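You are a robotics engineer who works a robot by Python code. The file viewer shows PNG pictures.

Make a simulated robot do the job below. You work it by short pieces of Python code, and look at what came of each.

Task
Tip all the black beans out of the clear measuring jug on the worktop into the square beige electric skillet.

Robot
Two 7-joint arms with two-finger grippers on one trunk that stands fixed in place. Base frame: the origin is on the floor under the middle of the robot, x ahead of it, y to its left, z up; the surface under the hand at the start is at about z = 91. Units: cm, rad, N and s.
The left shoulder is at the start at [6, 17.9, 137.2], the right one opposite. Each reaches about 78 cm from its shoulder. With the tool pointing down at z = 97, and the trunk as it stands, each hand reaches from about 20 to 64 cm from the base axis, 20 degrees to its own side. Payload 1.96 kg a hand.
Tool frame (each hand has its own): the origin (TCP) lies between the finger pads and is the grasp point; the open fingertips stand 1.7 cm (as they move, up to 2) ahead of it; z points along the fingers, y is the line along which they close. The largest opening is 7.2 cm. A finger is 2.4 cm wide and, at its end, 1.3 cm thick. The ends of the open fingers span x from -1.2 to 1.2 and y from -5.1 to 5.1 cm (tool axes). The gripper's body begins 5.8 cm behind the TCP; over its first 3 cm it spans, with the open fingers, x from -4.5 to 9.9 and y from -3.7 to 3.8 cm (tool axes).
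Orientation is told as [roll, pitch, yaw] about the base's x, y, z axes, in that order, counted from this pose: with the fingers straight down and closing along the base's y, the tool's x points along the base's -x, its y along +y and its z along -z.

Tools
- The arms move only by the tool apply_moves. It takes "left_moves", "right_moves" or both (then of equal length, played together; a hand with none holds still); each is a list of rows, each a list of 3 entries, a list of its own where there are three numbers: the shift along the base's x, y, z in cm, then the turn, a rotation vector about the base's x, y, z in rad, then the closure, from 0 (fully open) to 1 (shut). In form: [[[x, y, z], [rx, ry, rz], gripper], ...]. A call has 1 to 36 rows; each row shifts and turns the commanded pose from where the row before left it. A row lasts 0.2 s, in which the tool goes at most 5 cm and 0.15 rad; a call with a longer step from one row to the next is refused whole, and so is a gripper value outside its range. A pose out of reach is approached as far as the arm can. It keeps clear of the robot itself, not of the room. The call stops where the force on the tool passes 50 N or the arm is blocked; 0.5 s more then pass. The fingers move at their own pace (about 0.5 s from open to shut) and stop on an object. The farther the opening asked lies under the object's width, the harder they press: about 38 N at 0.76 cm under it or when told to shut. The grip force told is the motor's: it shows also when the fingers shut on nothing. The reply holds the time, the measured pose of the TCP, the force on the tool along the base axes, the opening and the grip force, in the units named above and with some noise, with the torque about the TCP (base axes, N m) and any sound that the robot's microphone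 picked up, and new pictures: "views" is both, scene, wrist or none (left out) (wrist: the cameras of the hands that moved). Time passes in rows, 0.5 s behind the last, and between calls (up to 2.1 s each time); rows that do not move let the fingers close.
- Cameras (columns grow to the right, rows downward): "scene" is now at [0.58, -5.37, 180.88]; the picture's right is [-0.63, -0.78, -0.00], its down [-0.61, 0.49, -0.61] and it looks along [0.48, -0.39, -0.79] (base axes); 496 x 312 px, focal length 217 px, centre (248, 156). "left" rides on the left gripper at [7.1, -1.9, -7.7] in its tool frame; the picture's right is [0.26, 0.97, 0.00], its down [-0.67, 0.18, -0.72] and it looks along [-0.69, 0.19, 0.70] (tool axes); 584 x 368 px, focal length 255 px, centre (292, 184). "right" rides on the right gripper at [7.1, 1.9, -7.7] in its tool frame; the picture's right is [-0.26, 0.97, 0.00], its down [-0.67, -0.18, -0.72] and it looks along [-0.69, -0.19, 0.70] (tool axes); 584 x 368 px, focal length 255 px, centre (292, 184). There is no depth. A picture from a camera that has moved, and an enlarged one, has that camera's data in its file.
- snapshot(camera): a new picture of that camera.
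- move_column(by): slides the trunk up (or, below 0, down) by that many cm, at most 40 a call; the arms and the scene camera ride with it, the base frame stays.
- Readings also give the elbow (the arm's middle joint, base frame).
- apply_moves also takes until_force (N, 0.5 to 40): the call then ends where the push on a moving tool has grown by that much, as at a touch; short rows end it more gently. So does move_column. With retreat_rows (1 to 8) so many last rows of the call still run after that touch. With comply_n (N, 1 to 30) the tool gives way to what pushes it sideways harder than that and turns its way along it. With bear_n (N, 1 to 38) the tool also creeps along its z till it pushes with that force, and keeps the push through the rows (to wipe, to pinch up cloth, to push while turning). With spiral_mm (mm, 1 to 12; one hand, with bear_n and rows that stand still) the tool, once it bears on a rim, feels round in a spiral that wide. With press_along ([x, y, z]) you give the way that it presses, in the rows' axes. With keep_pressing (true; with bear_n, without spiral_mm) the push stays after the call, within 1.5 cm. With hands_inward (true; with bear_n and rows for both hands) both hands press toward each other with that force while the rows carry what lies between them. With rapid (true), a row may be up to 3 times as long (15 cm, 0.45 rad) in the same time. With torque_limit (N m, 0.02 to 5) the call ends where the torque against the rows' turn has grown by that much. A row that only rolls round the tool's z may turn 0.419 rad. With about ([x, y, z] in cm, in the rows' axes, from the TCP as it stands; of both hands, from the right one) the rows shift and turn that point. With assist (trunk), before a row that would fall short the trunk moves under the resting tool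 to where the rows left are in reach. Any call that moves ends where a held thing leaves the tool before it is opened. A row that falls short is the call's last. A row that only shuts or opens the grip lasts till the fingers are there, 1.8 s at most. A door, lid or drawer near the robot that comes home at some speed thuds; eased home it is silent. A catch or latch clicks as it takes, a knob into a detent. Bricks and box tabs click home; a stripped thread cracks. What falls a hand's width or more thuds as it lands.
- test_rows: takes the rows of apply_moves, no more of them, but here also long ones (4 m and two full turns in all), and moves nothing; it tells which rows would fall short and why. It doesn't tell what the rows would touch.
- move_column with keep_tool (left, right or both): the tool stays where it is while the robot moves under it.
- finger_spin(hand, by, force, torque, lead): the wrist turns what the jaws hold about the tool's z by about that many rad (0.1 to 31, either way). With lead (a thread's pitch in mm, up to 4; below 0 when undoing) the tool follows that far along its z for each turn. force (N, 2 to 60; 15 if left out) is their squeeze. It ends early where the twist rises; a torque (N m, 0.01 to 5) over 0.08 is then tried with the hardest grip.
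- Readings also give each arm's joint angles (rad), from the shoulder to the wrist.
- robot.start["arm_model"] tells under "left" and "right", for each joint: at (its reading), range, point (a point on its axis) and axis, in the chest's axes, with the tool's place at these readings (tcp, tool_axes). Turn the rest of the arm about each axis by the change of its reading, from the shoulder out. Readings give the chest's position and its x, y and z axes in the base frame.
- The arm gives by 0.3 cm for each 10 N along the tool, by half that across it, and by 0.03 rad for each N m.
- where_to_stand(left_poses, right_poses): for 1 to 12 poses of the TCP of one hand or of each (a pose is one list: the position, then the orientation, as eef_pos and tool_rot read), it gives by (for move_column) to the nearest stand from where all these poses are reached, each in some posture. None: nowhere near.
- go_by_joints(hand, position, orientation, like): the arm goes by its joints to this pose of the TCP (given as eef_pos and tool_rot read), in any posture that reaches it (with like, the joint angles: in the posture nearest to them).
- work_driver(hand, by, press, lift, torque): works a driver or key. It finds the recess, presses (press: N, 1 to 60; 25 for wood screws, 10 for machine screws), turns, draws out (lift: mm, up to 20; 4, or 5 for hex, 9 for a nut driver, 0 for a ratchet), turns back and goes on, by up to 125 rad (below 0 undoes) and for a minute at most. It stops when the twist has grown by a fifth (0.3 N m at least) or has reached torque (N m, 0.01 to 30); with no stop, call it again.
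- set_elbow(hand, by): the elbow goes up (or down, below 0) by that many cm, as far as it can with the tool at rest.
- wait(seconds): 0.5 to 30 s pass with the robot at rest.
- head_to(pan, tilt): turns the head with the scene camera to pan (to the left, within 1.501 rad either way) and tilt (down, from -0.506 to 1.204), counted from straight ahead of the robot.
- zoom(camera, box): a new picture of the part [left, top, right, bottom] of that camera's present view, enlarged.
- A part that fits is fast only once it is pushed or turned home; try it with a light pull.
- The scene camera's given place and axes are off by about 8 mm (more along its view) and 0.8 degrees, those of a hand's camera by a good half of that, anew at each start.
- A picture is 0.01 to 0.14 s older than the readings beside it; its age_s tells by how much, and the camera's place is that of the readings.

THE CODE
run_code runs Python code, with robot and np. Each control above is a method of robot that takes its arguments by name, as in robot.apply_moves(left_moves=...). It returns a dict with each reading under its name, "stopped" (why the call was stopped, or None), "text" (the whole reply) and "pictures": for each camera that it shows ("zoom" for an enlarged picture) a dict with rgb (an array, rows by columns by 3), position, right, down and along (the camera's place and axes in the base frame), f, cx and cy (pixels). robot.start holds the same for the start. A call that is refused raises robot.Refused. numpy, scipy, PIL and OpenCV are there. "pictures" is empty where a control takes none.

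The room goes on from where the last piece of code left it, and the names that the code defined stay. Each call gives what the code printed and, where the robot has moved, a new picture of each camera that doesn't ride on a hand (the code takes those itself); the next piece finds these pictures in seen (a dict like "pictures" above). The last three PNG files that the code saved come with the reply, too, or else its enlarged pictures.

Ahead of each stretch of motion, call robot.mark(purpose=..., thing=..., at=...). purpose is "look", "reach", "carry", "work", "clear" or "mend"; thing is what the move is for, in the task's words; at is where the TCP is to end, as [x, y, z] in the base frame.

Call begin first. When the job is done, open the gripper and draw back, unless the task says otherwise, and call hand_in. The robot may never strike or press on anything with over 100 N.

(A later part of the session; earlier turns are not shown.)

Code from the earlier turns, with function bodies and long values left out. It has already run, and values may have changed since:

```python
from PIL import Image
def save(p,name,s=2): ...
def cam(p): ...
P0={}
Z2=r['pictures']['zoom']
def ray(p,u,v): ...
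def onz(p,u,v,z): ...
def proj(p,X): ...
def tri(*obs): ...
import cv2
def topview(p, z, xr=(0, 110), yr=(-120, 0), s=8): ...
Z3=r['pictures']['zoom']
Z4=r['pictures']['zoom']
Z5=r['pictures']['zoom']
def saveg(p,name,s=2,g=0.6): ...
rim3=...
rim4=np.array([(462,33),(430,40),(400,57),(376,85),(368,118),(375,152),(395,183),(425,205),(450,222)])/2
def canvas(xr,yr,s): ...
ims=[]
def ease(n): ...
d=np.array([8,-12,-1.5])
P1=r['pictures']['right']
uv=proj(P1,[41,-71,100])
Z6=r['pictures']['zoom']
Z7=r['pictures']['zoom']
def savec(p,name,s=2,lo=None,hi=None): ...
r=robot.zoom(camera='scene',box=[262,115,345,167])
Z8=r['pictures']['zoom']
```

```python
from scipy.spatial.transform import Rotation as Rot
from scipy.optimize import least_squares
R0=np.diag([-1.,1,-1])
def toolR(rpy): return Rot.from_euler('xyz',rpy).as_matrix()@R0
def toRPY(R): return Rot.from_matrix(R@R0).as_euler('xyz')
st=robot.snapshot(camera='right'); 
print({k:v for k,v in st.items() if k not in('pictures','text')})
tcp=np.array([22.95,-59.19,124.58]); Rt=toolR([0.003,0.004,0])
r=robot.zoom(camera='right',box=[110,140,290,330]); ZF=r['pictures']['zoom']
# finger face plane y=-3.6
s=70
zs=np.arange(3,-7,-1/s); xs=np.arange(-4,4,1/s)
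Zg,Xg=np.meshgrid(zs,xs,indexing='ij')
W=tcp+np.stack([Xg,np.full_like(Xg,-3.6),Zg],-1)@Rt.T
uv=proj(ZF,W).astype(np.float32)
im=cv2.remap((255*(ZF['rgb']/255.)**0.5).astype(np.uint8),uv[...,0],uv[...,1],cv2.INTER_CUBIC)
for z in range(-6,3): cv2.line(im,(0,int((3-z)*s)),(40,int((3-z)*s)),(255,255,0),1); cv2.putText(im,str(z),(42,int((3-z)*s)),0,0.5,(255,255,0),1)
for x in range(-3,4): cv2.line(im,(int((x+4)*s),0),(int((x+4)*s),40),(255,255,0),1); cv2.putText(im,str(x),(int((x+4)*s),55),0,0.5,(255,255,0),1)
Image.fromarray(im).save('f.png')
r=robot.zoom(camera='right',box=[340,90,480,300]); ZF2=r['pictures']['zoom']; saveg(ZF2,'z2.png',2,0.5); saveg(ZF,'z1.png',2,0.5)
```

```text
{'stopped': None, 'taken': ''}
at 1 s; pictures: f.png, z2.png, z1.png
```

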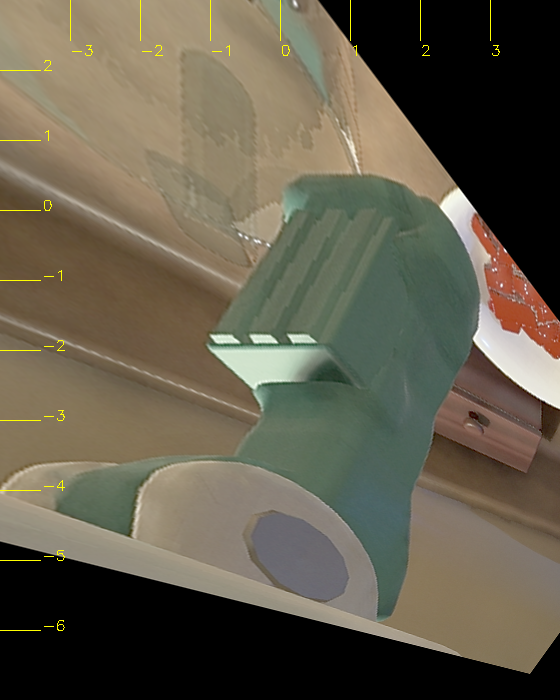

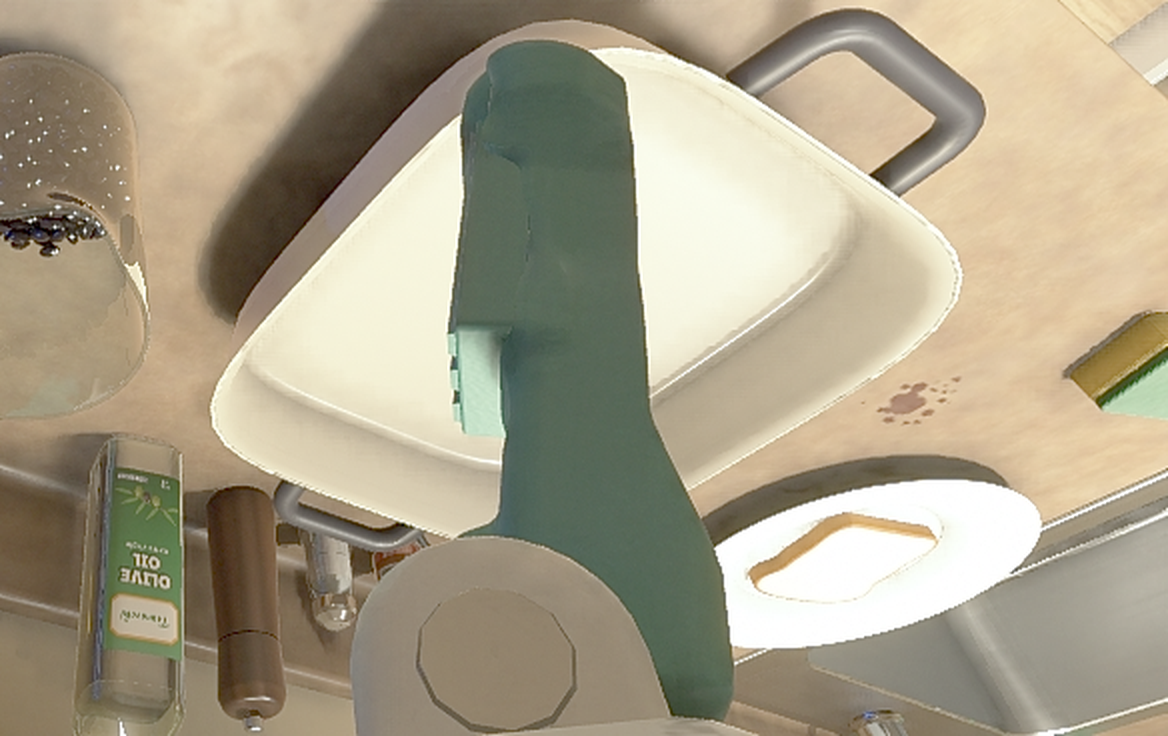

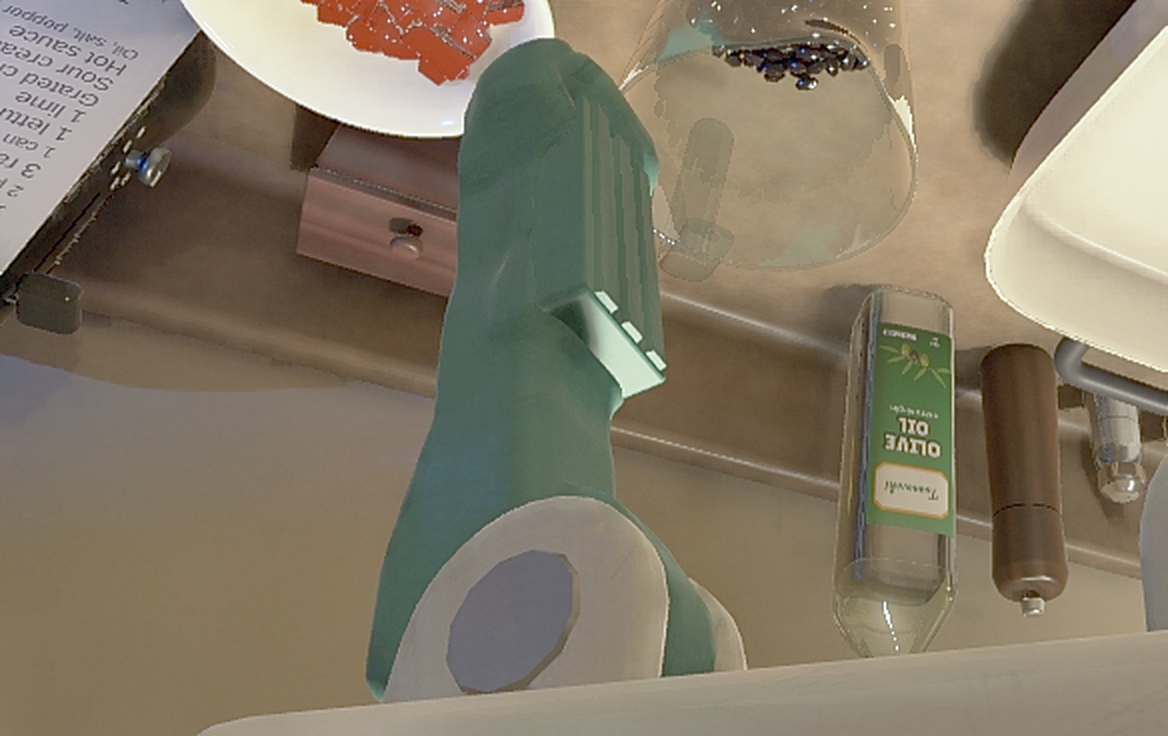

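```python
# rim (mid-line) points on round part
rim7=np.array([(185,100),(230,55),(290,20),(1040,215),(1068,280),(1075,350),(1062,425),(1025,495),(965,552),(880,602),(780,632),(680,643),(580,639),(490,622),(400,595),(330,562),(285,530)])/2
rim3r=rim3[8:]
rim8=np.array([(530,111),(470,110),(430,121),(400,140),(378,168),(368,200),(375,237)])/2
base5=np.array([(620,212),(690,165),(790,146),(880,160),(960,192),(1030,245)])/2
base6=np.array([(505,93),(545,70),(590,64),(640,74),(685,100),(715,130)])/2
def circ(P):
    f=lambda c:np.hypot(P[:,0]-c[0],P[:,1]-c[1])-c[2]
    s=least_squares(f,[41,-71,5]); return s.x,np.abs(s.fun).max()
for z in [104,104.5,105,105.5,106,106.5]:
    print(z,[ (circ(np.array([onz(Z,*q,z) for q in S]))) for Z,S in [(Z7,rim7),(Z3,rim3r),(Z8,rim8)]])
for z in [91,91.5,92]:
    print(z,[ (circ(np.array([onz(Z,*q,z) for q in S]))) for Z,S in [(Z6,base6),(Z5,base5)]])
print('stain',tri((P0['right'],461,220),(ZF2,905/2,400/2)))
print('stain',tri((P0['right'],461,220),(ZF2,905/2,400/2),(P0['left'],215,129.5),(P0['scene'],179.5,157)))
print('handle tip',tri((Z7,452/2,200/2),(Z8,464/2,235/2)))
print('handle root',tri((Z7,448/2,525/2),(Z8,508/2,133/2)))
print('handle corner',tri((Z7,360/2,660/2),(Z8,506/2,82/2)))
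ims=[]
for z in [99,101,103]:
    a=topview(Z2,z,(30,82),(-72,-20),8); b=topview(P1,z,(30,82),(-72,-20),8); c=topview(P0['left'],z,(30,82),(-72,-20),8)
    g=lambda i:cv2.cvtColor(i,cv2.COLOR_RGB2GRAY)
    ims.append(np.dstack([g(a),g(b),g(c)]))
Image.fromarray(np.hstack(ims)).save('f.png')
```

```text
104 [(array([ 41.78, -72.08,   6.36]), np.float64(0.058283313895820754)), (array([ 42.35, -72.64,   6.22]), np.float64(0.02362870761007585)), (array([ 40.59, -73.92,   6.35]), np.float64(0.052380673357180996))]
104.5 [(array([ 41.32, -71.82,   6.25]), np.float64(0.05726187473487343)), (array([ 41.8 , -72.24,   6.12]), np.float64(0.023226584386724092)), (array([ 40.33, -73.48,   6.31]), np.float64(0.05204000594832259))]
105 [(array([ 40.87, -71.57,   6.14]), np.float64(0.056240435644733466)), (array([ 41.25, -71.83,   6.01]), np.float64(0.022824463028107367)), (array([ 40.07, -73.03,   6.27]), np.float64(0.05169934077600313))]
105.5 [(array([ 40.41, -71.31,   6.03]), np.float64(0.055218996551559485)), (array([ 40.7 , -71.43,   5.9 ]), np.float64(0.022422331603753953)), (array([ 39.81, -72.58,   6.23]), np.float64(0.05135867564403629))]
106 [(array([ 39.95, -71.05,   5.92]), np.float64(0.05419755745868127)), (array([ 40.15, -71.03,   5.8 ]), np.float64(0.022020218270925263)), (array([ 39.55, -72.14,   6.19]), np.float64(0.051018012159980586))]
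106.5 [(array([ 39.5 , -70.79,   5.8 ]), np.float64(0.05317611835444502)), (array([ 39.6 , -70.63,   5.69]), np.float64(0.02161809596372244)), (array([ 39.29, -71.69,   6.14]), np.float64(0.050677345230162096))]
91 [(array([ 40.39, -71.2 ,   5.05]), np.float64(0.04988734273384754)), (array([ 40.61, -71.52,   5.07]), np.float64(0.023657663459454525))]
91.5 [(array([ 40.09, -71.04,   4.99]), np.float64(0.049286715785084034)), (array([ 40.25, -71.26,   5.01]), np.float64(0.023378549838003693))]
92 [(array([ 39.8 , -70.87,   4.93]), np.float64(0.04868610620609104)), (array([ 39.88, -70.99,   4.95]), np.float64(0.023099432433671296))]
stain (array([ 77.51, -19.2 ,  91.02]), [np.float64(0.0040628315740718615), np.float64(0.004062831574090596)])
stain (array([ 76.43, -19.97,  91.93]), [np.float64(0.30413489663325816), np.float64(0.15471470008853186), np.float64(0.7107571495027455), np.float64(0.8182552915713563)])
handle tip (array([ 45.04, -77.14,  96.72]), [np.float64(0.2972754298671132), np.float64(0.29727542986710864)])
handle root (array([ 42.83, -74.62, 106.15]), [np.float64(0.34097792858006154), np.float64(0.3409779285800525)])
handle corner (array([ 45.03, -76.93, 106.14]), [np.float64(0.24395966856046752), np.float64(0.24395966856046483)])
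at 1 s; pictures: f.png
```

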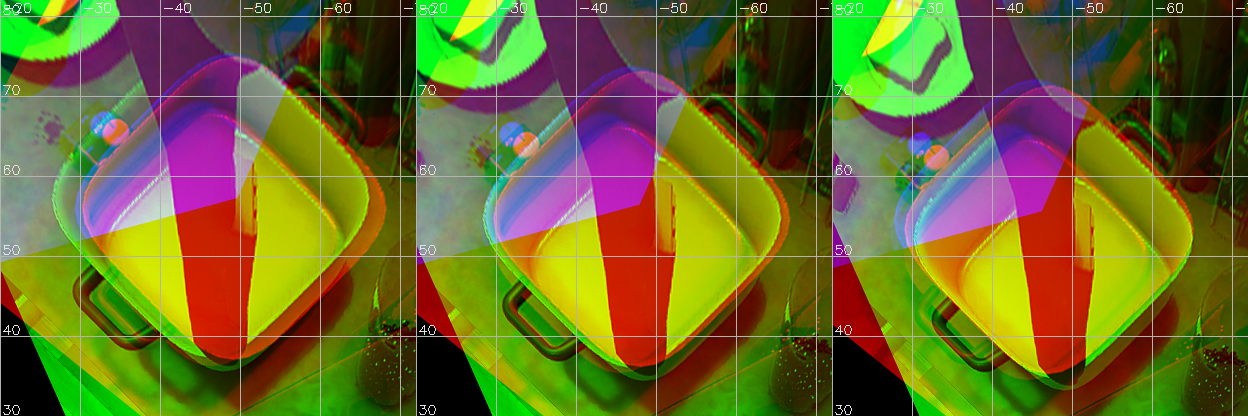

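```python
ims=[]
g=lambda i:cv2.cvtColor(i,cv2.COLOR_RGB2GRAY)
for z in [100.5,101.5,102.5]:
    a=topview(P0['right'],z,(30,82),(-72,-20),8); b=topview(P1,z,(30,82),(-72,-20),8); c=topview(P0['left'],z,(30,82),(-72,-20),8)
    ims.append(np.dstack([g(a),g(b),g(c)]))
Image.fromarray(np.hstack(ims)).save('f.png')
def az(a): a=np.radians(a); return np.array([np.cos(a),np.sin(a),0])
UP=np.array([0,0,1.])
def frame(z,y):
    z=z/np.linalg.norm(z); y=y-z*(y@z); y/=np.linalg.norm(y); return np.column_stack([np.cross(y,z),y,z])
C=np.array([40.2,-71.1,0]); H=C+8.8*az(-48)+101*UP
tests={'handle from above':frame(-UP,az(42)),'handle from left':frame(az(-138),az(-48)),'handle from right':frame(az(42),az(132)),'handle from behind':frame(az(132)-0.5*UP,az(42))}
for k,R in tests.items():
    r=robot.where_to_stand(right_poses=[list(H)+list(toRPY(R))]); print(k,r['text'])
for al in [25,30,40]:
    R=frame(np.sin(np.radians(al))*az(-57)-np.cos(np.radians(al))*UP,az(33))
    r=robot.where_to_stand(right_poses=[list(C+5.7*az(-147)+103*UP)+list(toRPY(R))]); print(al,r['text'])
print('oil top',tri((P0['scene'],272,77),(P1,279,310)), 'oil base',onz(P1,281,216,91.3),onz(P0['scene'],269,121,91.3))
```

```text
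handle from above by: None
solution.py:74: UserWarning: Gimbal lock detected. Setting third angle to zero since it is not possible to uniquely determine all angles.
handle from left by: None
handle from right by: None
handle from behind by: None
25 by: -20.0
30 by: -20.0
40 by: -20.0
oil top (array([ 71.55, -76.99, 115.32]), [np.float64(2.5992334410977564), np.float64(2.5992334410977627)]) oil base [ 67.08 -74.28  91.3 ] [ 67.79 -75.55  91.3 ]
at 1 s; pictures: scene, f.png
```

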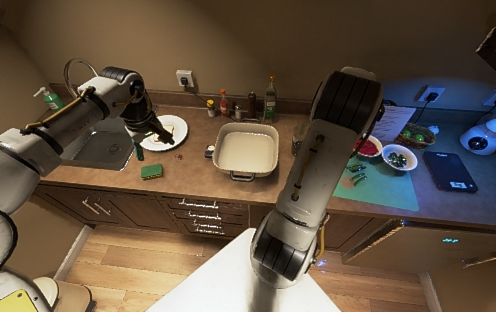

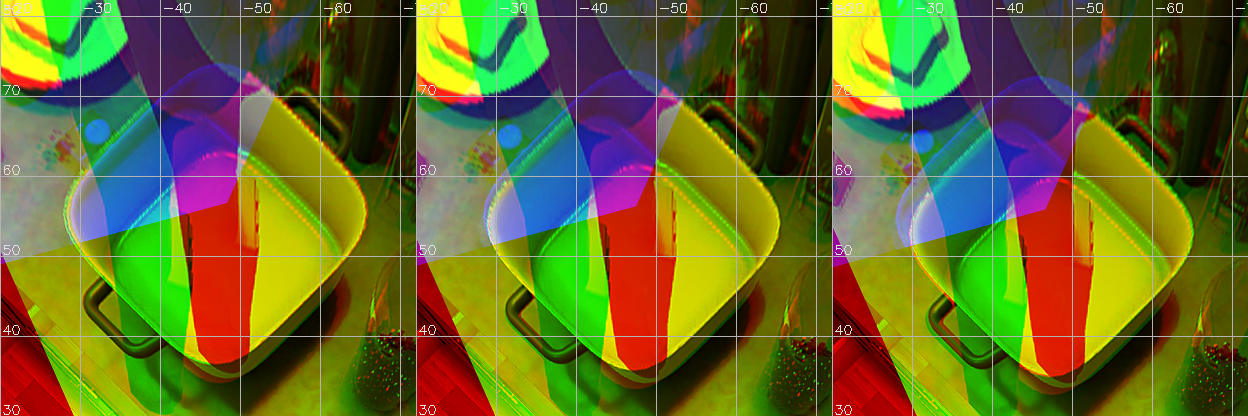

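```python
from scipy.interpolate import PchipInterpolator
from scipy.spatial.transform import Slerp
S=np.array([54.4,-47.1,0]); ZR=105.8; ZS=101.3; ZT=91.3
def grasp_pose(C,phi=-137,al=35,h=2.3,ZR=ZR):
    inn=-az(phi); tan=az(phi+90); tp=np.radians(3.6); a=np.radians(al)
    dn=-UP*np.cos(tp)+inn*np.sin(tp); y=inn*np.cos(tp)+UP*np.sin(tp)
    R=frame(dn*np.cos(a)+tan*np.sin(a),y)
    p=C+UP*ZR-inn*5.85+dn*h-0.75*tan
    return p,R
pg,Rg=grasp_pose(C); print(pg,toRPY(Rg))
def rows_from(poses,grip):
    rows=[]
    for i,((p0,Ra),(p1,Rb)) in enumerate(zip(poses[:-1],poses[1:])):
        gi=grip[i] if hasattr(grip,'__len__') else grip
        rows.append([[float(v) for v in p1-p0],[float(v) for v in Rot.from_matrix(Rb@Ra.T).as_rotvec()],float(gi)])
    return rows
L0=C+5.9*az(43)+UP*ZR; LT=S-3.5*az(43)
WP=np.array([(0,0,105.8),(0,0,109),(10,.15,116),(30,.55,117),(50,.85,113.5),(70,1,109),(85,1,105.5),(100,1,103.5),(115,1,104.5),(128,1,107.5)])
def jugT(th,fr,z):
    Rj=Rot.from_rotvec(az(133)*np.radians(th)).as_matrix(); L=L0+fr*(LT-L0); L[2]=z
    return Rj,L
def tool_at(th,fr,z):
    Rj,L=jugT(th,fr,z); return L+Rj@(pg-L0),Rj@Rg
cur=(tcp,Rt)
for dz in [15,20]:
    off=UP*dz
    poses=[cur,(pg-7*Rg[:,2]+off,Rg),(pg+off,Rg)]+[(tool_at(*w)[0]+off,tool_at(*w)[1]) for w in list(WP[1:])+list(WP[-2::-1])]
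    r=robot.test_rows(right_moves=rows_from(poses,0)); print(dz,r['text'])
for w in WP:
    p,R=tool_at(*w); print(w,p,'wrist',p-18.8*R[:,2],'cam',p+R@np.array([7.1,1.9,-7.7]))
```

```text
[ 35.52 -74.44 103.5 ] [ 0.08 -0.61 -0.86]
15 right hand would fall short: row 8, 9, 10, 11, 12, 13, 14 (row 8: the arm would meet the other arm; short by 2.6 cm and 0.175 rad; another posture of the arm reaches the last pose; with assist the robot looks for a place from which the rows are in reach)
20 right hand would fall short: row 9, 10, 11, 12, 13, 14 (row 9: the arm would meet the other arm; short by 3.4 cm and 0.244 rad; another posture of the arm reaches the last pose; with assist the robot looks for a place from which the rows are in reach)
[  0.    0.  105.8] [ 35.52 -74.44 103.5 ] wrist [ 27.45 -67.22 118.87] cam [ 29.82 -65.76 105.85]
[  0.   0. 109.] [ 35.52 -74.44 106.7 ] wrist [ 27.45 -67.22 122.07] cam [ 29.82 -65.76 109.05]
[ 10.     0.15 116.  ] [ 36.45 -71.96 115.75] wrist [ 30.35 -62.9  131.06] cam [ 31.04 -63.01 117.76]
[ 30.     0.55 117.  ] [ 39.84 -64.49 120.81] wrist [ 37.5  -51.93 134.61] cam [ 34.84 -55.17 121.97]
[ 50.     0.85 113.5 ] [ 43.49 -57.86 120.91] wrist [ 44.29 -42.37 131.54] cam [ 38.65 -48.38 121.08]
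[ 70.   1. 109.] [ 46.85 -53.12 119.12] wrist [ 49.81 -35.61 125.29] cam [ 41.92 -43.72 118.27]
[ 85.    1.  105.5] [ 48.92 -51.19 116.86] wrist [ 52.7  -32.92 119.16] cam [ 43.76 -42.   115.32]
[100.    1.  103.5] [ 51.15 -49.11 115.33] wrist [ 54.99 -30.78 113.61] cam [ 45.64 -40.25 113.19]
[115.    1.  104.5] [ 53.39 -47.01 115.99] wrist [ 56.53 -29.35 110.37] cam [ 47.43 -38.58 113.4 ]
[128.    1.  107.5] [ 55.23 -45.3  118.06] wrist [ 57.17 -28.75 109.36] cam [ 48.82 -37.29 115.23]
at 1 s; pictures: scene
```

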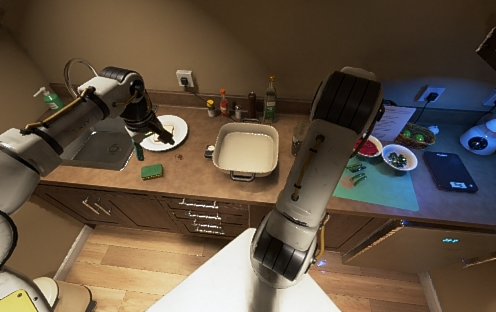

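```python
AM=robot.start['arm_model']
def fk(q,side='right',chest=np.array([0.2,-0.2,137.13])):
    m=AM[side]; R=np.eye(3); t=np.zeros(3); pts=[];axs=[]
    for i in range(7):
        p=np.array(m['point'][i]); a=np.array(m['axis'][i]); a=a/np.linalg.norm(a)
        pts.append(R@p+t+chest); axs.append(R@a)
        Ri=Rot.from_rotvec(a*(q[i]-m['at'][i])).as_matrix()
        t=t+R@(p-Ri@p); R=R@Ri
    return R@np.array(m['tcp'])+t+chest,R@np.array(m['tool_axes']).T,np.array(pts),np.array(axs)
qn=np.array([1.192,0.538,0.009,1.639,-0.007,0.96,-1.18])
print(fk(qn)[0])
lim=np.array(AM['right']['range'])
def track(q,poses,chest,n=30):
    out=[]
    for (p0,Ra),(p1,Rb) in zip(poses[:-1],poses[1:]):
        rv=Rot.from_matrix(Rb@Ra.T).as_rotvec()
        for s in np.linspace(0,1,n+1)[1:]:
            pt=p0+s*(p1-p0); Rr=Rot.from_rotvec(rv*s).as_matrix()@Ra
            for it in range(3):
                p,R,pts,axs=fk(q,chest=chest)
                e=np.r_[(pt-p)/30,Rot.from_matrix(Rr@R.T).as_rotvec()]
                J=np.vstack([np.cross(axs,p-pts).T/30,axs.T])
                q=np.clip(q+J.T@np.linalg.solve(J@J.T+1e-4*np.eye(6),e),lim[:,0],lim[:,1])
        p,R,pts,axs=fk(q,chest=chest); out.append((q.copy(),pts[3],np.linalg.norm(p-p1)))
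    return out
for dz in [15,20]:
    poses=[(tcp-UP*dz,Rt),(pg-7*Rg[:,2],Rg),(pg,Rg)]+[tool_at(*w) for w in list(WP[1:])]
    for o in track(qn,poses,np.array([0.2,-0.2,137.13-dz])): print(dz,*o)
for dz in [15,20]:
  for ly in [10,20,30]:
    off=UP*dz
    poses=[cur,(pg-7*Rg[:,2]+off,Rg),(pg+off,Rg)]+[(tool_at(*w)[0]+off,tool_at(*w)[1]) for w in list(WP[1:])+list(WP[-2::-1])]
    rr=rows_from(poses,0); ll=[[[0,ly,0],[0,0,0],0]]+[[[0,0,0],[0,0,0],0]]*(len(rr)-1)
    r=robot.test_rows(right_moves=rr,left_moves=ll); print(dz,ly,r['text'])
```

```text
[ 22.8 -59.2 124.9]
15 [ 1.24  0.81  0.07  1.33  0.46  0.5  -0.72] [ 13.32 -38.49 138.38] 2.8898191668800845e-09
15 [ 1.19  1.07  0.04  1.05  0.45  0.5  -0.67] [ 15.68 -41.24 132.23] 2.563431979410196e-09
15 [ 1.17  1.    0.02  1.06  0.44  0.55 -0.64] [ 15.61 -40.51 133.84] 1.8284871514399383e-10
15 [ 0.97  0.76 -0.16  1.21  0.29  0.58 -0.47] [ 17.32 -35.52 139.55] 1.0517569120566342e-09
15 [ 0.39  0.59 -0.6   1.47 -0.12  0.53 -0.05] [ 21.3  -26.3  143.08] 1.7163609653044053e-09
15 [-0.1   0.74 -0.95  1.56 -0.43  0.6   0.31] [ 25.84 -18.62 140.84] 2.071656387692592e-09
15 [-0.3   1.01 -1.06  1.51 -0.56  0.77  0.46] [ 29.57 -13.61 135.17] 8.061581709316338e-10
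15 [-0.33  1.22 -1.07  1.4  -0.63  0.9   0.5 ] [ 31.53 -12.19 129.83] 3.1095733306996377e-10
15 [-0.38  1.52 -1.23  1.25 -0.47  0.96  0.36] [ 32.31 -10.78 122.41] 0.9424551326946572
15 [-0.4   1.86 -1.59  1.12 -0.14  0.96  0.08] [ 31.24 -10.97 114.6 ] 2.3080413587086337
15 [-0.36  2.01 -1.82  1.06 -0.05  0.96 -0.09] [ 30.36 -12.17 111.43] 2.931308119467804
20 [ 1.22  0.73  0.03  1.3   0.43  0.6  -0.65] [ 13.24 -37.04 135.11] 3.2693160193592056e-09
20 [ 1.17  0.97  0.02  1.06  0.42  0.59 -0.62] [ 15.49 -40.14 129.63] 2.0295172885104826e-09
20 [ 1.16  0.92 -0.    1.04  0.41  0.65 -0.58] [ 15.41 -39.47 130.82] 2.1810226023226036e-10
20 [ 0.98  0.71 -0.16  1.13  0.24  0.71 -0.42] [ 16.74 -34.86 135.55] 1.3033986711044008e-09
20 [ 0.48  0.51 -0.49  1.37 -0.21  0.66 -0.04] [ 19.37 -26.61 139.24] 1.7890568794071212e-09
20 [ 0.03  0.57 -0.75  1.49 -0.64  0.75  0.34] [ 22.61 -20.66 138.59] 2.4379776421390685e-09
20 [-0.19  0.78 -0.85  1.47 -0.84  0.91  0.5 ] [ 26.69 -16.51 134.86] 1.0289228693045e-09
20 [-0.29  1.04 -0.98  1.4  -0.81  0.96  0.49] [ 30.03 -13.56 129.29] 0.35088296910105243
20 [-0.4   1.41 -1.25  1.29 -0.53  0.96  0.3 ] [ 31.99 -10.42 120.57] 0.6909838680526246
20 [-0.42  1.73 -1.57  1.19 -0.25  0.96  0.05] [ 31.73 -10.06 112.83] 1.335873703204924
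20 [-0.39  1.92 -1.81  1.14 -0.12  0.96 -0.14] [ 31.04 -11.14 108.85] 1.4320286363852797
15 10 right hand would fall short: row 10, 11, 12 (row 10: joint 6 at its end (1 is at the shoulder); short by 2.7 cm and 0.209 rad; another posture of the arm reaches the last pose; with assist the robot looks for a place from which the rows are in reach)
15 20 right hand would fall short: row 10, 11, 12 (row 10: joint 6 at its end (1 is at the shoulder); short by 2.7 cm and 0.209 rad; another posture of the arm reaches the last pose; with assist the robot looks for a place from which the rows are in reach)
15 30 right hand would fall short: row 10, 11, 12 (row 10: joint 6 at its end (1 is at the shoulder); short by 2.7 cm and 0.209 rad; another posture of the arm reaches the last pose; with assist the robot looks for a place from which the rows are in reach)
20 10 right hand would fall short: row 10, 11, 12 (row 10: joint 6 at its end (1 is at the shoulder); short by 1.4 cm and 0.122 rad; another posture of the arm reaches the last pose; with assist the robot looks for a place from which the rows are in reach)
20 20 right hand would fall short: row 10, 11, 12 (row 10: joint 6 at its end (1 is at the shoulder); short by 1.4 cm and 0.122 rad; another posture of the arm reaches the last pose; with assist the robot looks for a place from which the rows are in reach)
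20 30 right hand would fall short: row 10, 11, 12 (row 10: joint 6 at its end (1 is at the shoulder); short by 1.4 cm and 0.122 rad; another posture of the arm reaches the last pose; with assist the robot looks for a place from which the rows are in reach)
at 1 s; pictures: scene
```

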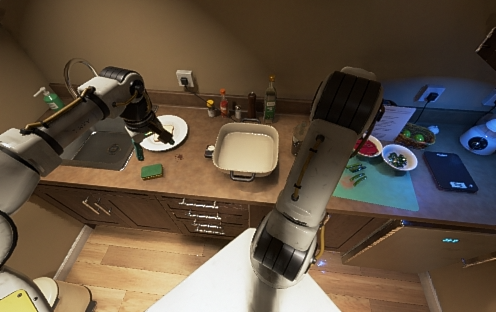

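```python
def grasp_pose(C,phi=43,al=35,h=2.3,ZR=ZR):
    inn=-az(phi); tan=az(phi-90); tp=np.radians(3.6); a=np.radians(al)
    dn=-UP*np.cos(tp)+inn*np.sin(tp); y=-(inn*np.cos(tp)+UP*np.sin(tp))
    R=frame(dn*np.cos(a)+tan*np.sin(a),y)
    p=C+UP*ZR-inn*5.85+dn*h-0.75*tan
    return p,R
PHI=40
pg,Rg=grasp_pose(C,PHI); print(pg,toRPY(Rg))
L0=C+5.9*az(PHI+180)+UP*ZR
def jugT(th,fr,z,yaw):
    Rj=Rot.from_rotvec(UP*np.radians(yaw)*fr).as_matrix()@Rot.from_rotvec(az(PHI-90)*np.radians(th)).as_matrix()
    LT=S-3.0*az(PHI+180+yaw)
    L=L0+fr*(LT-L0); L[2]=z
    return Rj,L
def tool_at(th,fr,z,yaw):
    Rj,L=jugT(th,fr,z,yaw); return L+Rj@(pg-L0),Rj@Rg
WP=np.array([(0,0,105.8),(0,0,109),(3,.05,117),(15,.3,119),(40,.7,115.5),(70,1,109),(85,1,105.5),(100,1,103.5),(115,1,104.5),(130,1,107.5),(140,1,110)])
for dz in [10,15,20,25]:
  for yaw in [0,-20,-35]:
    off=UP*dz
    poses=[cur,(pg-7*Rg[:,2]+off,Rg),(pg+off,Rg)]+[(tool_at(*w,yaw)[0]+off,tool_at(*w,yaw)[1]) for w in list(WP[1:])+list(WP[-2::-1])]
    r=robot.test_rows(right_moves=rows_from(poses,0)); print(dz,yaw,r['text'])
for dz,yaw in [(15,-20)]:
    poses=[(tcp-UP*dz,Rt),(pg-7*Rg[:,2],Rg),(pg,Rg)]+[tool_at(*w,yaw) for w in list(WP[1:])]
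    for o,(p,R) in zip(track(qn,poses,np.array([0.2,-0.2,137.13-dz])),poses[1:]): print(o[0],'elbow',o[1],round(o[2],2),'tcp',p,'wrist',p-18.8*R[:,2])
```

```text
[ 44.09 -66.86 103.5 ] [-0.08 -0.61 -0.83]
10 0 every row is in reach
10 -20 every row is in reach
10 -35 every row is in reach
15 0 every row is in reach
15 -20 every row is in reach
15 -35 every row is in reach
20 0 every row is in reach
20 -20 every row is in reach
20 -35 every row is in reach
25 0 every row is in reach
25 -20 every row is in reach
25 -35 every row is in reach
[ 0.75  0.71 -0.2   1.51  0.22  0.32 -0.19] elbow [ 20.32 -32.13 140.43] 0.0 tcp [ 41.78 -63.55 109.23] wrist [ 35.59 -54.67 124.6 ]
[ 0.79  0.97 -0.17  1.25  0.24  0.32 -0.19] elbow [ 22.57 -35.48 134.7 ] 0.0 tcp [ 44.09 -66.86 103.5 ] wrist [ 37.9  -57.98 118.87]
[ 0.78  0.9  -0.19  1.26  0.23  0.38 -0.19] elbow [ 22.1  -34.72 136.26] 0.0 tcp [ 44.09 -66.86 106.7 ] wrist [ 37.9  -57.98 122.07]
[ 0.74  0.76 -0.22  1.23  0.23  0.57 -0.12] elbow [ 21.02 -32.52 139.54] 0.0 tcp [ 45.39 -65.5  115.32] wrist [ 38.72 -57.02 130.71]
[ 0.6   0.68 -0.23  1.23  0.28  0.63  0.13] elbow [ 21.69 -29.44 141.2 ] 0.0 tcp [ 51.51 -59.02 119.79] wrist [ 42.96 -51.79 134.88]
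[ 0.49  0.61 -0.12  1.37  0.5   0.37  0.38] elbow [ 21.92 -26.68 142.46] 0.0 tcp [ 59.75 -49.5  121.2 ] wrist [ 46.8  -43.82 133.6 ]
[ 1.2   0.89  1.01  1.66  0.4  -0.37  0.23] elbow [ 16.84 -37.41 137.73] 0.0 tcp [ 62.72 -43.27 119.12] wrist [ 45.77 -37.97 125.29]
[ 1.45  1.27  1.26  1.79 -0.11 -0.55  0.39] elbow [ 12.47 -43.37 129.14] 0.0 tcp [ 60.06 -44.24 116.86] wrist [ 42.07 -39.32 119.16]
[ 1.6   1.64  1.36  1.84 -0.58 -0.59  0.55] elbow [  8.55 -44.84 119.71] 0.0 tcp [ 57.19 -45.29 115.33] wrist [ 39.12 -40.39 113.61]
[ 1.71  1.92  1.43  1.86 -1.02 -0.57  0.8 ] elbow [  5.81 -43.33 112.63] 0.0 tcp [ 54.31 -46.34 115.99] wrist [ 37.15 -41.11 110.37]
[ 1.77  2.06  1.46  1.86 -1.35 -0.65  1.12] elbow [  4.78 -41.79 109.31] 0.0 tcp [ 51.6  -47.32 117.87] wrist [ 36.27 -41.43 108.73]
[ 1.77  2.1   1.47  1.84 -1.48 -0.76  1.29] elbow [  4.83 -41.2  108.26] 0.0 tcp [ 49.99 -47.91 119.22] wrist [ 36.33 -41.4  108.07]
at 1 s; pictures: scene
```

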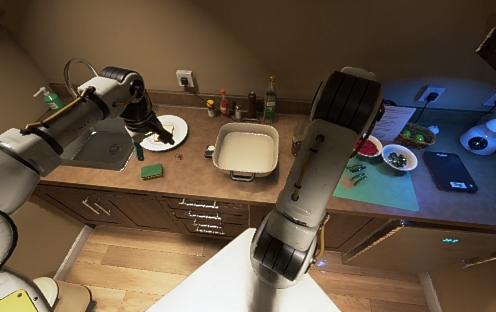

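```python
def seg(a,b,n):
    rv=Rot.from_matrix(b[1]@a[1].T).as_rotvec(); ss=np.r_[0,np.cumsum(ease(n))]
    return [(a[0]+s*(b[0]-a[0]),Rot.from_rotvec(rv*s).as_matrix()@a[1]) for s in ss]
def pose(r): return np.array(r['right_eef_pos'],float),toolR(r['right_tool_rot'])
def show(r): print('\n'.join(l for l in r['text'].split('\n') if not l.startswith(('left_','chest axes','head'))))
pre=pg-7*Rg[:,2]+UP*0.8
robot.mark(purpose='reach',thing='clear measuring jug',at=[float(v) for v in pg])
ps=seg(cur,(pre+UP*15,Rg),12)
rows=rows_from(ps,np.minimum(0.35,np.arange(1,13)*0.05))
r=robot.apply_moves(right_moves=rows,views='wrist'); show(r)
P2=r['pictures']['right']; save(P2,'right.png'); cur=pose(r); T2=cur
uv=proj(P2,[40.2,-71.1,101]); print(uv)
def zoomat(camera,uv,w,h):
    W,Hh=(496,312) if camera=='scene' else (584,368)
    x0=int(np.clip(uv[0]-w/2,0,W-w)); y0=int(np.clip(uv[1]-h/2,0,Hh-h))
    return robot.zoom(camera=camera,box=[x0,y0,x0+w,y0+h])['pictures']['zoom']
Z9=zoomat('right',uv,270,170)
def drawjug(p,Rj=np.eye(3),O=None,name='z9.png',s=2,g=0.75):
    O=C+UP*ZR if O is None else O
    im=np.array(Image.fromarray((255*(p['rgb']/255.)**g).astype(np.uint8)).resize((p['rgb'].shape[1]*s,p['rgb'].shape[0]*s),Image.LANCZOS))
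    for rad,dz in [(5.9,0),(5.0,ZT-ZR)]:
        for a in range(0,360,10):
            X=O+Rj@(rad*az(a)+UP*dz)
            if (X-np.array(p['position']))@np.array(p['along'])<0.5: continue
            q=proj(p,X)*s; cv2.circle(im,(int(q[0]),int(q[1])),2,(0,255,255) if dz==0 else (255,0,255),-1)
    Image.fromarray(im).save(name)
drawjug(Z9)
```

```text
clock: 5.0
right_eef_pos: [41.53, -63.91, 125.01]
right_tool_rot: [-0.085, -0.613, -0.825]
right_wrist_force: [-0.4, -0.6, -0.2]
right_ft_torque: [0.0, -0.01, 0.01]
right_width: 4.7
right_grip_force: 0.1
right_joint angles: [0.749, 0.686, -0.206, 1.522, 0.213, 0.332, -0.195]
right_elbow: [20.15, -31.61, 155.9]
right joints allow a turn about the tool's z of: [3.84, -3.665]
trunk travel left (down, up): [-91.7, 7.3]
chest position: [0.27, -0.13, 137.19]
[ 209.27 -104.5 ]
at 5 s; pictures: scene, right.png, z9.png
```

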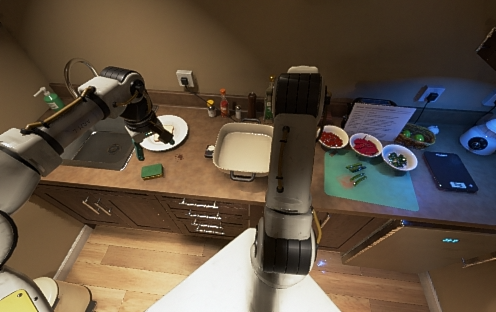

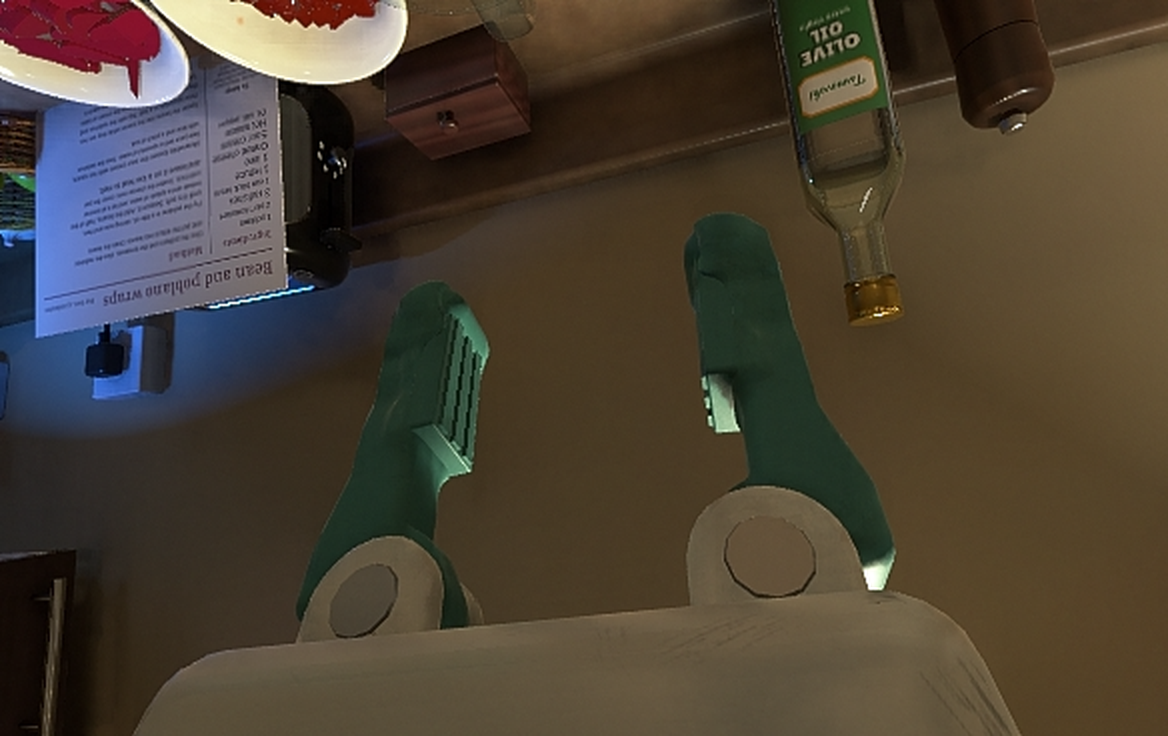

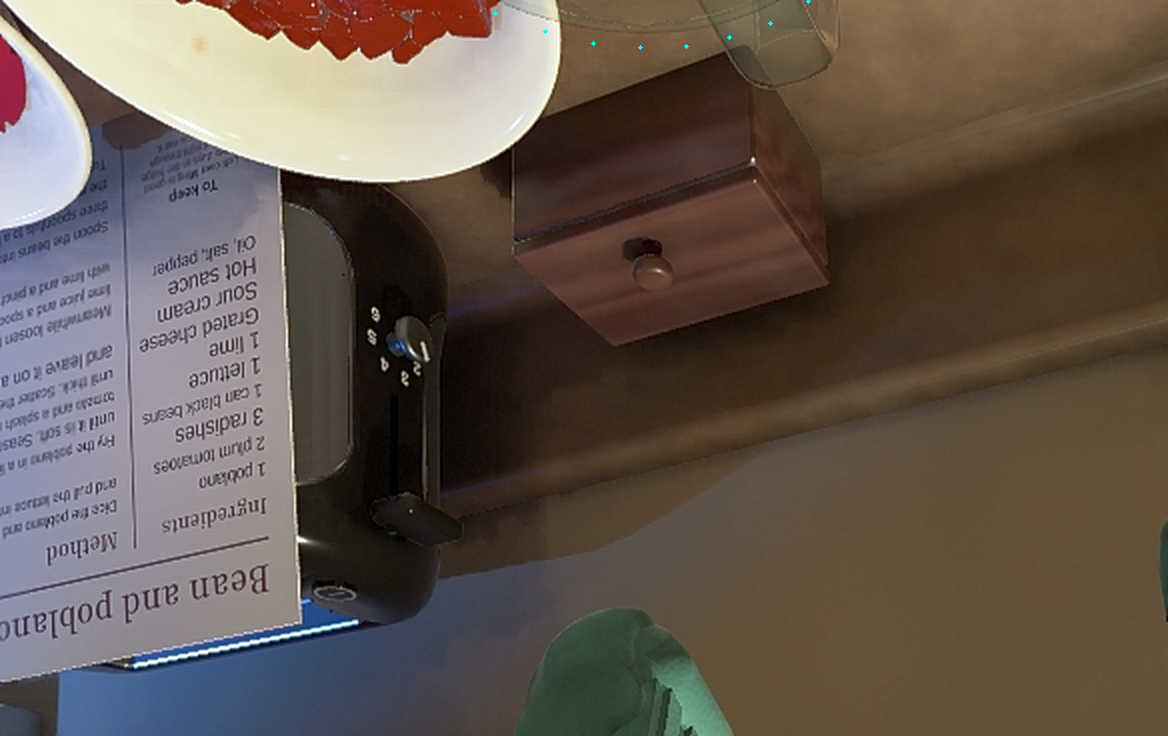

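```python
r=robot.move_column(by=-15); show(r); cur=pose(r); T3=cur
P3=robot.snapshot(camera='right')['pictures']['right']; drawjug(P3,name='right.png'); print(cam(P3))
Z10=zoomat('right',proj(P3,C+UP*ZR),340,214); drawjug(Z10,name='z10.png'); print(cam(Z10))
```

```text
clock: 7.5
right_eef_pos: [41.52, -63.85, 110.01]
right_tool_rot: [-0.085, -0.612, -0.827]
right_wrist_force: [-0.3, -0.8, -1.2]
right_ft_torque: [0.02, -0.01, 0.01]
right_width: 4.7
right_grip_force: 0.0
right_joint angles: [0.759, 0.684, -0.192, 1.52, 0.192, 0.332, -0.178]
right_elbow: [19.88, -31.97, 140.86]
trunk travel left (down, up): [-76.7, 22.3]
chest position: [0.25, -0.23, 122.17]
{'position': [36.59, -54.68, 112.14], 'right': [0.884, 0.461, 0.084], 'down': [0.001, -0.18, 0.984], 'along': [0.468, -0.869, -0.16], 'f': 255.3, 'cx': 292.0, 'cy': 184.0, 'age_s': 0.102, 'rgb': (368, 584, 3)}
{'position': [36.59, -54.68, 112.14], 'right': [0.884, 0.461, 0.084], 'down': [0.001, -0.18, 0.984], 'along': [0.468, -0.869, -0.16], 'f': 438.5, 'cx': 419.1, 'cy': 269.9, 'age_s': 0.102, 'rgb': (368, 584, 3)}
at 7 s; pictures: scene, right.png, z10.png
```

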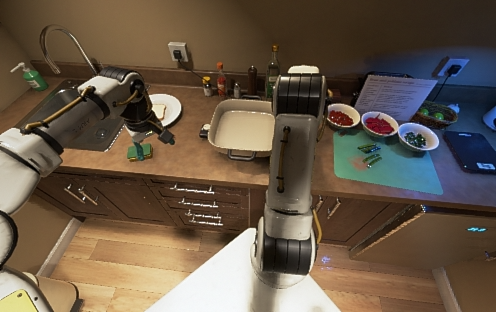

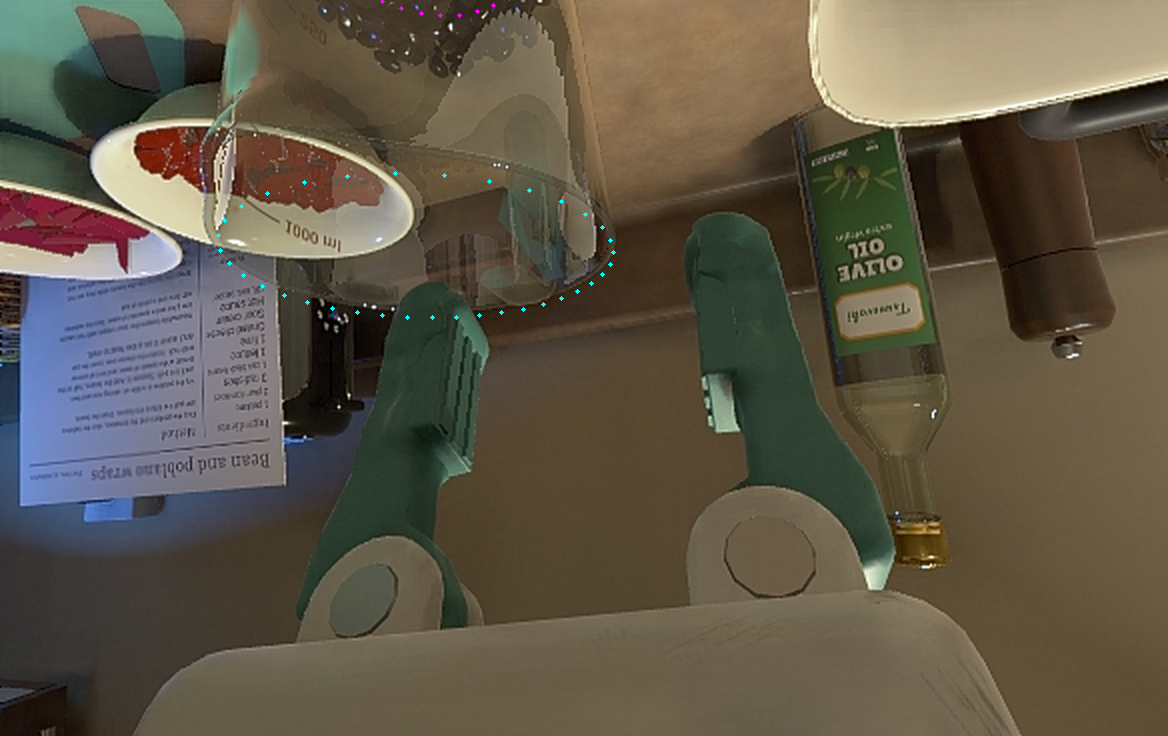

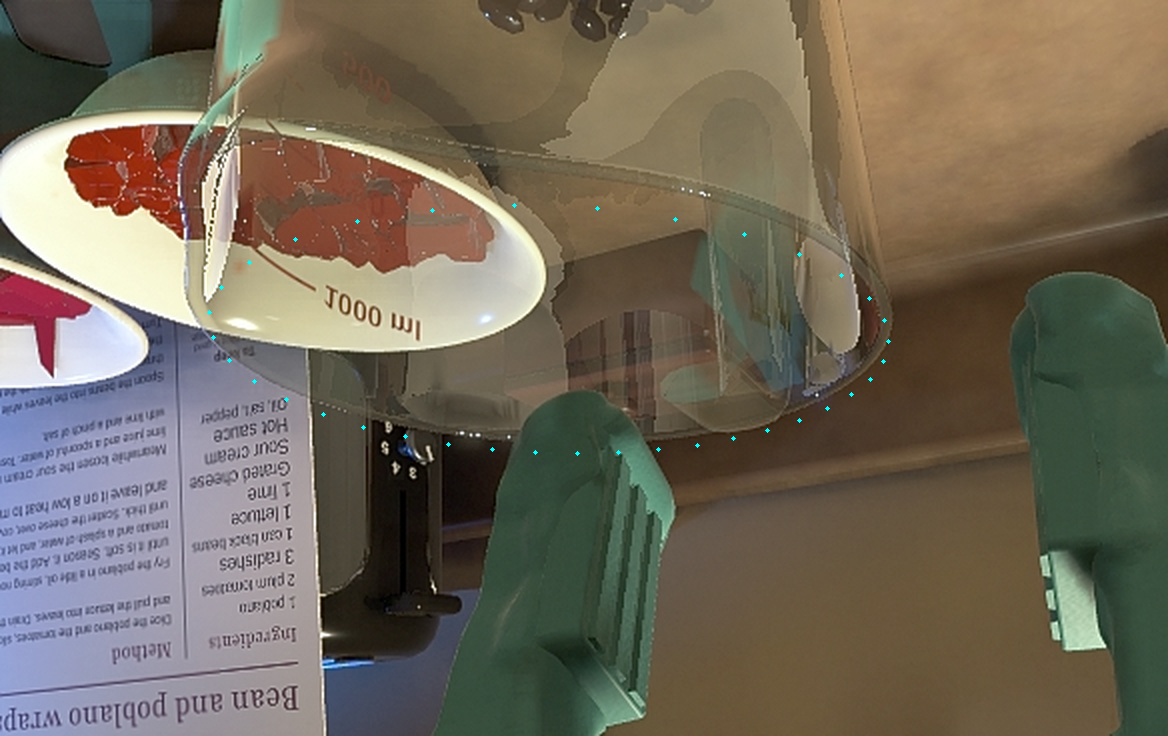

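```python
rim10=np.array([(800,228),(850,262),(880,295),(887,322),(872,355),(840,385),(800,405),(750,422),(690,434),(490,435),(430,428),(360,413),(300,392),(250,366),(210,330)])/2
rim9=np.array([(540,15),(590,26),(650,31),(700,28),(750,15)])/2
obs=[(Z7,rim7),(Z3,rim3r),(Z10,rim10),(Z9,rim9)]
angs=np.radians(np.arange(0,360,0.25)); circle=np.stack([np.cos(angs),np.sin(angs),0*angs],-1)
def res(x):
    out=[]
    X=x[:3]+x[3]*circle
    for Z,Q in obs:
        for q in Q:
            o,d=ray(Z,*q); dist=np.linalg.norm(np.cross(X-o,d),axis=1).min()
            P=onz(Z,*q,x[2]); out.append(dist*np.sign(np.hypot(*(P[:2]-x[:2]))-x[3]))
    return np.array(out)
s=least_squares(res,[40.2,-71.1,105.5,5.95],diff_step=1e-4); print(s.x,s.fun)
# fingers in tool frame
def toolray(p,T,u,v):
    o,d=ray(p,u,v); return T[1].T@(o-T[0]),T[1].T@d
def sym(p,T,a,b):
    o,d=toolray(p,T,*a); o2,d2=toolray(p,T,*b); M=np.diag([1,-1,1.]); o2=M@o2; d2=M@d2
    t=np.linalg.lstsq(np.column_stack([d,-d2]),o2-o,rcond=None)[0]; return o+t[0]*d,o2+t[1]*d2,o
print('pivot',sym(P3,T3,(362.5/2,600/2),(769.5/2,556/2)))
print('pad rear',sym(P3,T3,(432/2,425/2),(708/2,374/2)))
print('pad rear2',sym(P3,T3,(472/2,471/2),(716/2,432/2)))
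print('tip',sym(P3,T3,(432/2,283/2),(715/2,213/2)))
print('oil cap',tri((P2,875/2,315/2),(P3,921/2,563/2)),'mill',tri((P2,1013/2,125/2),(P3,1068/2,351/2)))
```

```text
[ 40.3  -71.17 105.52   5.95] [ 0.04  0.06  0.03 -0.05 -0.03 -0.05 -0.02  0.04  0.06  0.11  0.12  0.13
  0.14  0.14  0.17  0.17  0.13 -0.18 -0.09  0.06  0.11  0.18  0.21  0.21
  0.11  0.03 -0.02 -0.1  -0.21 -0.17 -0.16 -0.11 -0.09 -0.1  -0.06 -0.02
  0.01  0.05  0.15 -0.15 -0.19 -0.22 -0.21 -0.21]
pivot (array([ 1.36, -2.47, -5.33]), array([ 1.35, -2.47, -5.34]), array([ 7.03,  1.93, -7.73]))
pad rear (array([ 1.12, -2.3 , -2.41]), array([ 1.14, -2.3 , -2.39]), array([ 7.03,  1.93, -7.73]))
pad rear2 (array([-0.49, -2.31, -2.31]), array([-0.49, -2.31, -2.3 ]), array([ 7.03,  1.93, -7.73]))
tip (array([ 1.26, -3.15,  1.68]), array([ 1.32, -3.15,  1.72]), array([ 7.03,  1.93, -7.73]))
oil cap (array([ 67.96, -73.67, 120.22]), [np.float64(0.08733643752828937), np.float64(0.08733643752827572)]) mill (array([ 76.74, -67.85, 108.65]), [np.float64(0.07746542733491134), np.float64(0.07746542733492358)])
at 7 s; pictures: none, as the robot has not moved
```

```python
C=np.array([40.4,-71.25,0]); ZR=105.55
pg,Rg=grasp_pose(C,PHI,35,2.3,ZR); print(pg)
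robot.mark(purpose='reach',thing='clear measuring jug',at=[float(v) for v in pg])
r=robot.apply_moves(right_moves=rows_from(seg(cur,(pg,Rg),7),0.35),views='wrist'); show(r); cur=pose(r); T4=cur
P4=r['pictures']['right']; drawjug(P4,name='right.png')
F0=np.array(r['right_wrist_force']); M0=np.array(r['right_ft_torque'])
```

```text
[ 44.29 -67.01 103.25]
clock: 9.1
right_eef_pos: [44.21, -66.83, 103.24]
right_tool_rot: [-0.072, -0.614, -0.833]
right_wrist_force: [1.0, -1.0, -0.5]
right_ft_torque: [0.01, -0.01, 0.02]
right_width: 4.7
right_grip_force: 0.1
right_joint angles: [0.798, 0.958, -0.157, 1.272, 0.213, 0.304, -0.175]
right_elbow: [22.29, -35.42, 135.04]
right joints allow a turn about the tool's z of: [3.665, -3.665]
trunk travel left (down, up): [-76.7, 22.3]
chest position: [0.29, -0.27, 122.16]
at 9 s; pictures: scene, right.png
```

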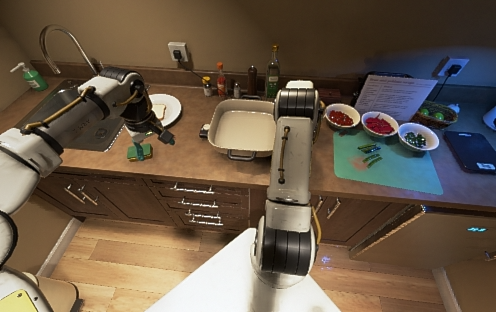

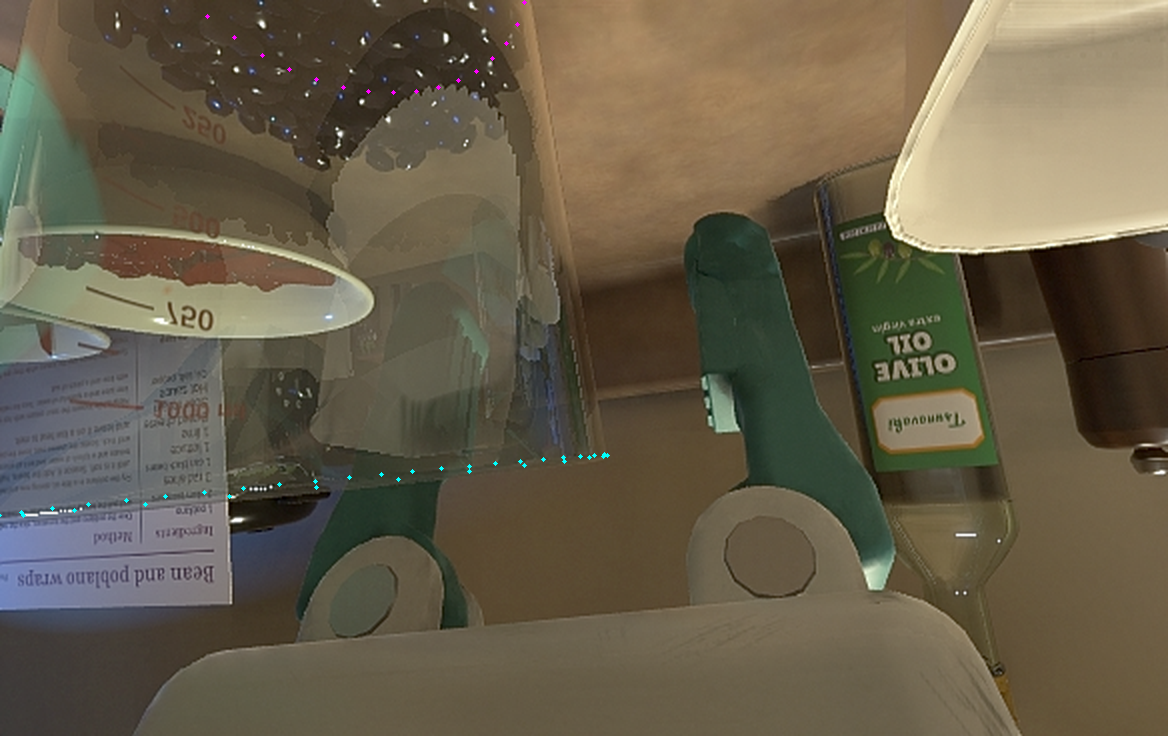

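```python
Z3v=[0,0,0]
r=robot.apply_moves(right_moves=[[Z3v,Z3v,g] for g in (0.6,0.8,1.0)],views='wrist'); show(r); cur=pose(r); T5=cur
P5=r['pictures']['right']; drawjug(P5,name='right.png')
```

```text
clock: 10.7
right_eef_pos: [44.47, -66.81, 103.14]
right_tool_rot: [-0.072, -0.608, -0.833]
right_wrist_force: [-0.1, 1.3, -0.5]
right_mean force: [-0.21, -0.09, -0.08]
right_ft_torque: [0.05, 0.0, 0.0]
right_width: 0.36
right_grip_force: 35.8
right_joint angles: [0.796, 0.962, -0.159, 1.264, 0.213, 0.314, -0.171]
right_elbow: [22.43, -35.45, 134.86]
right joints allow a turn about the tool's z of: [3.665, -3.665]
trunk travel left (down, up): [-76.7, 22.3]
chest position: [0.3, -0.28, 122.16]
at 11 s; pictures: scene, right.png
```

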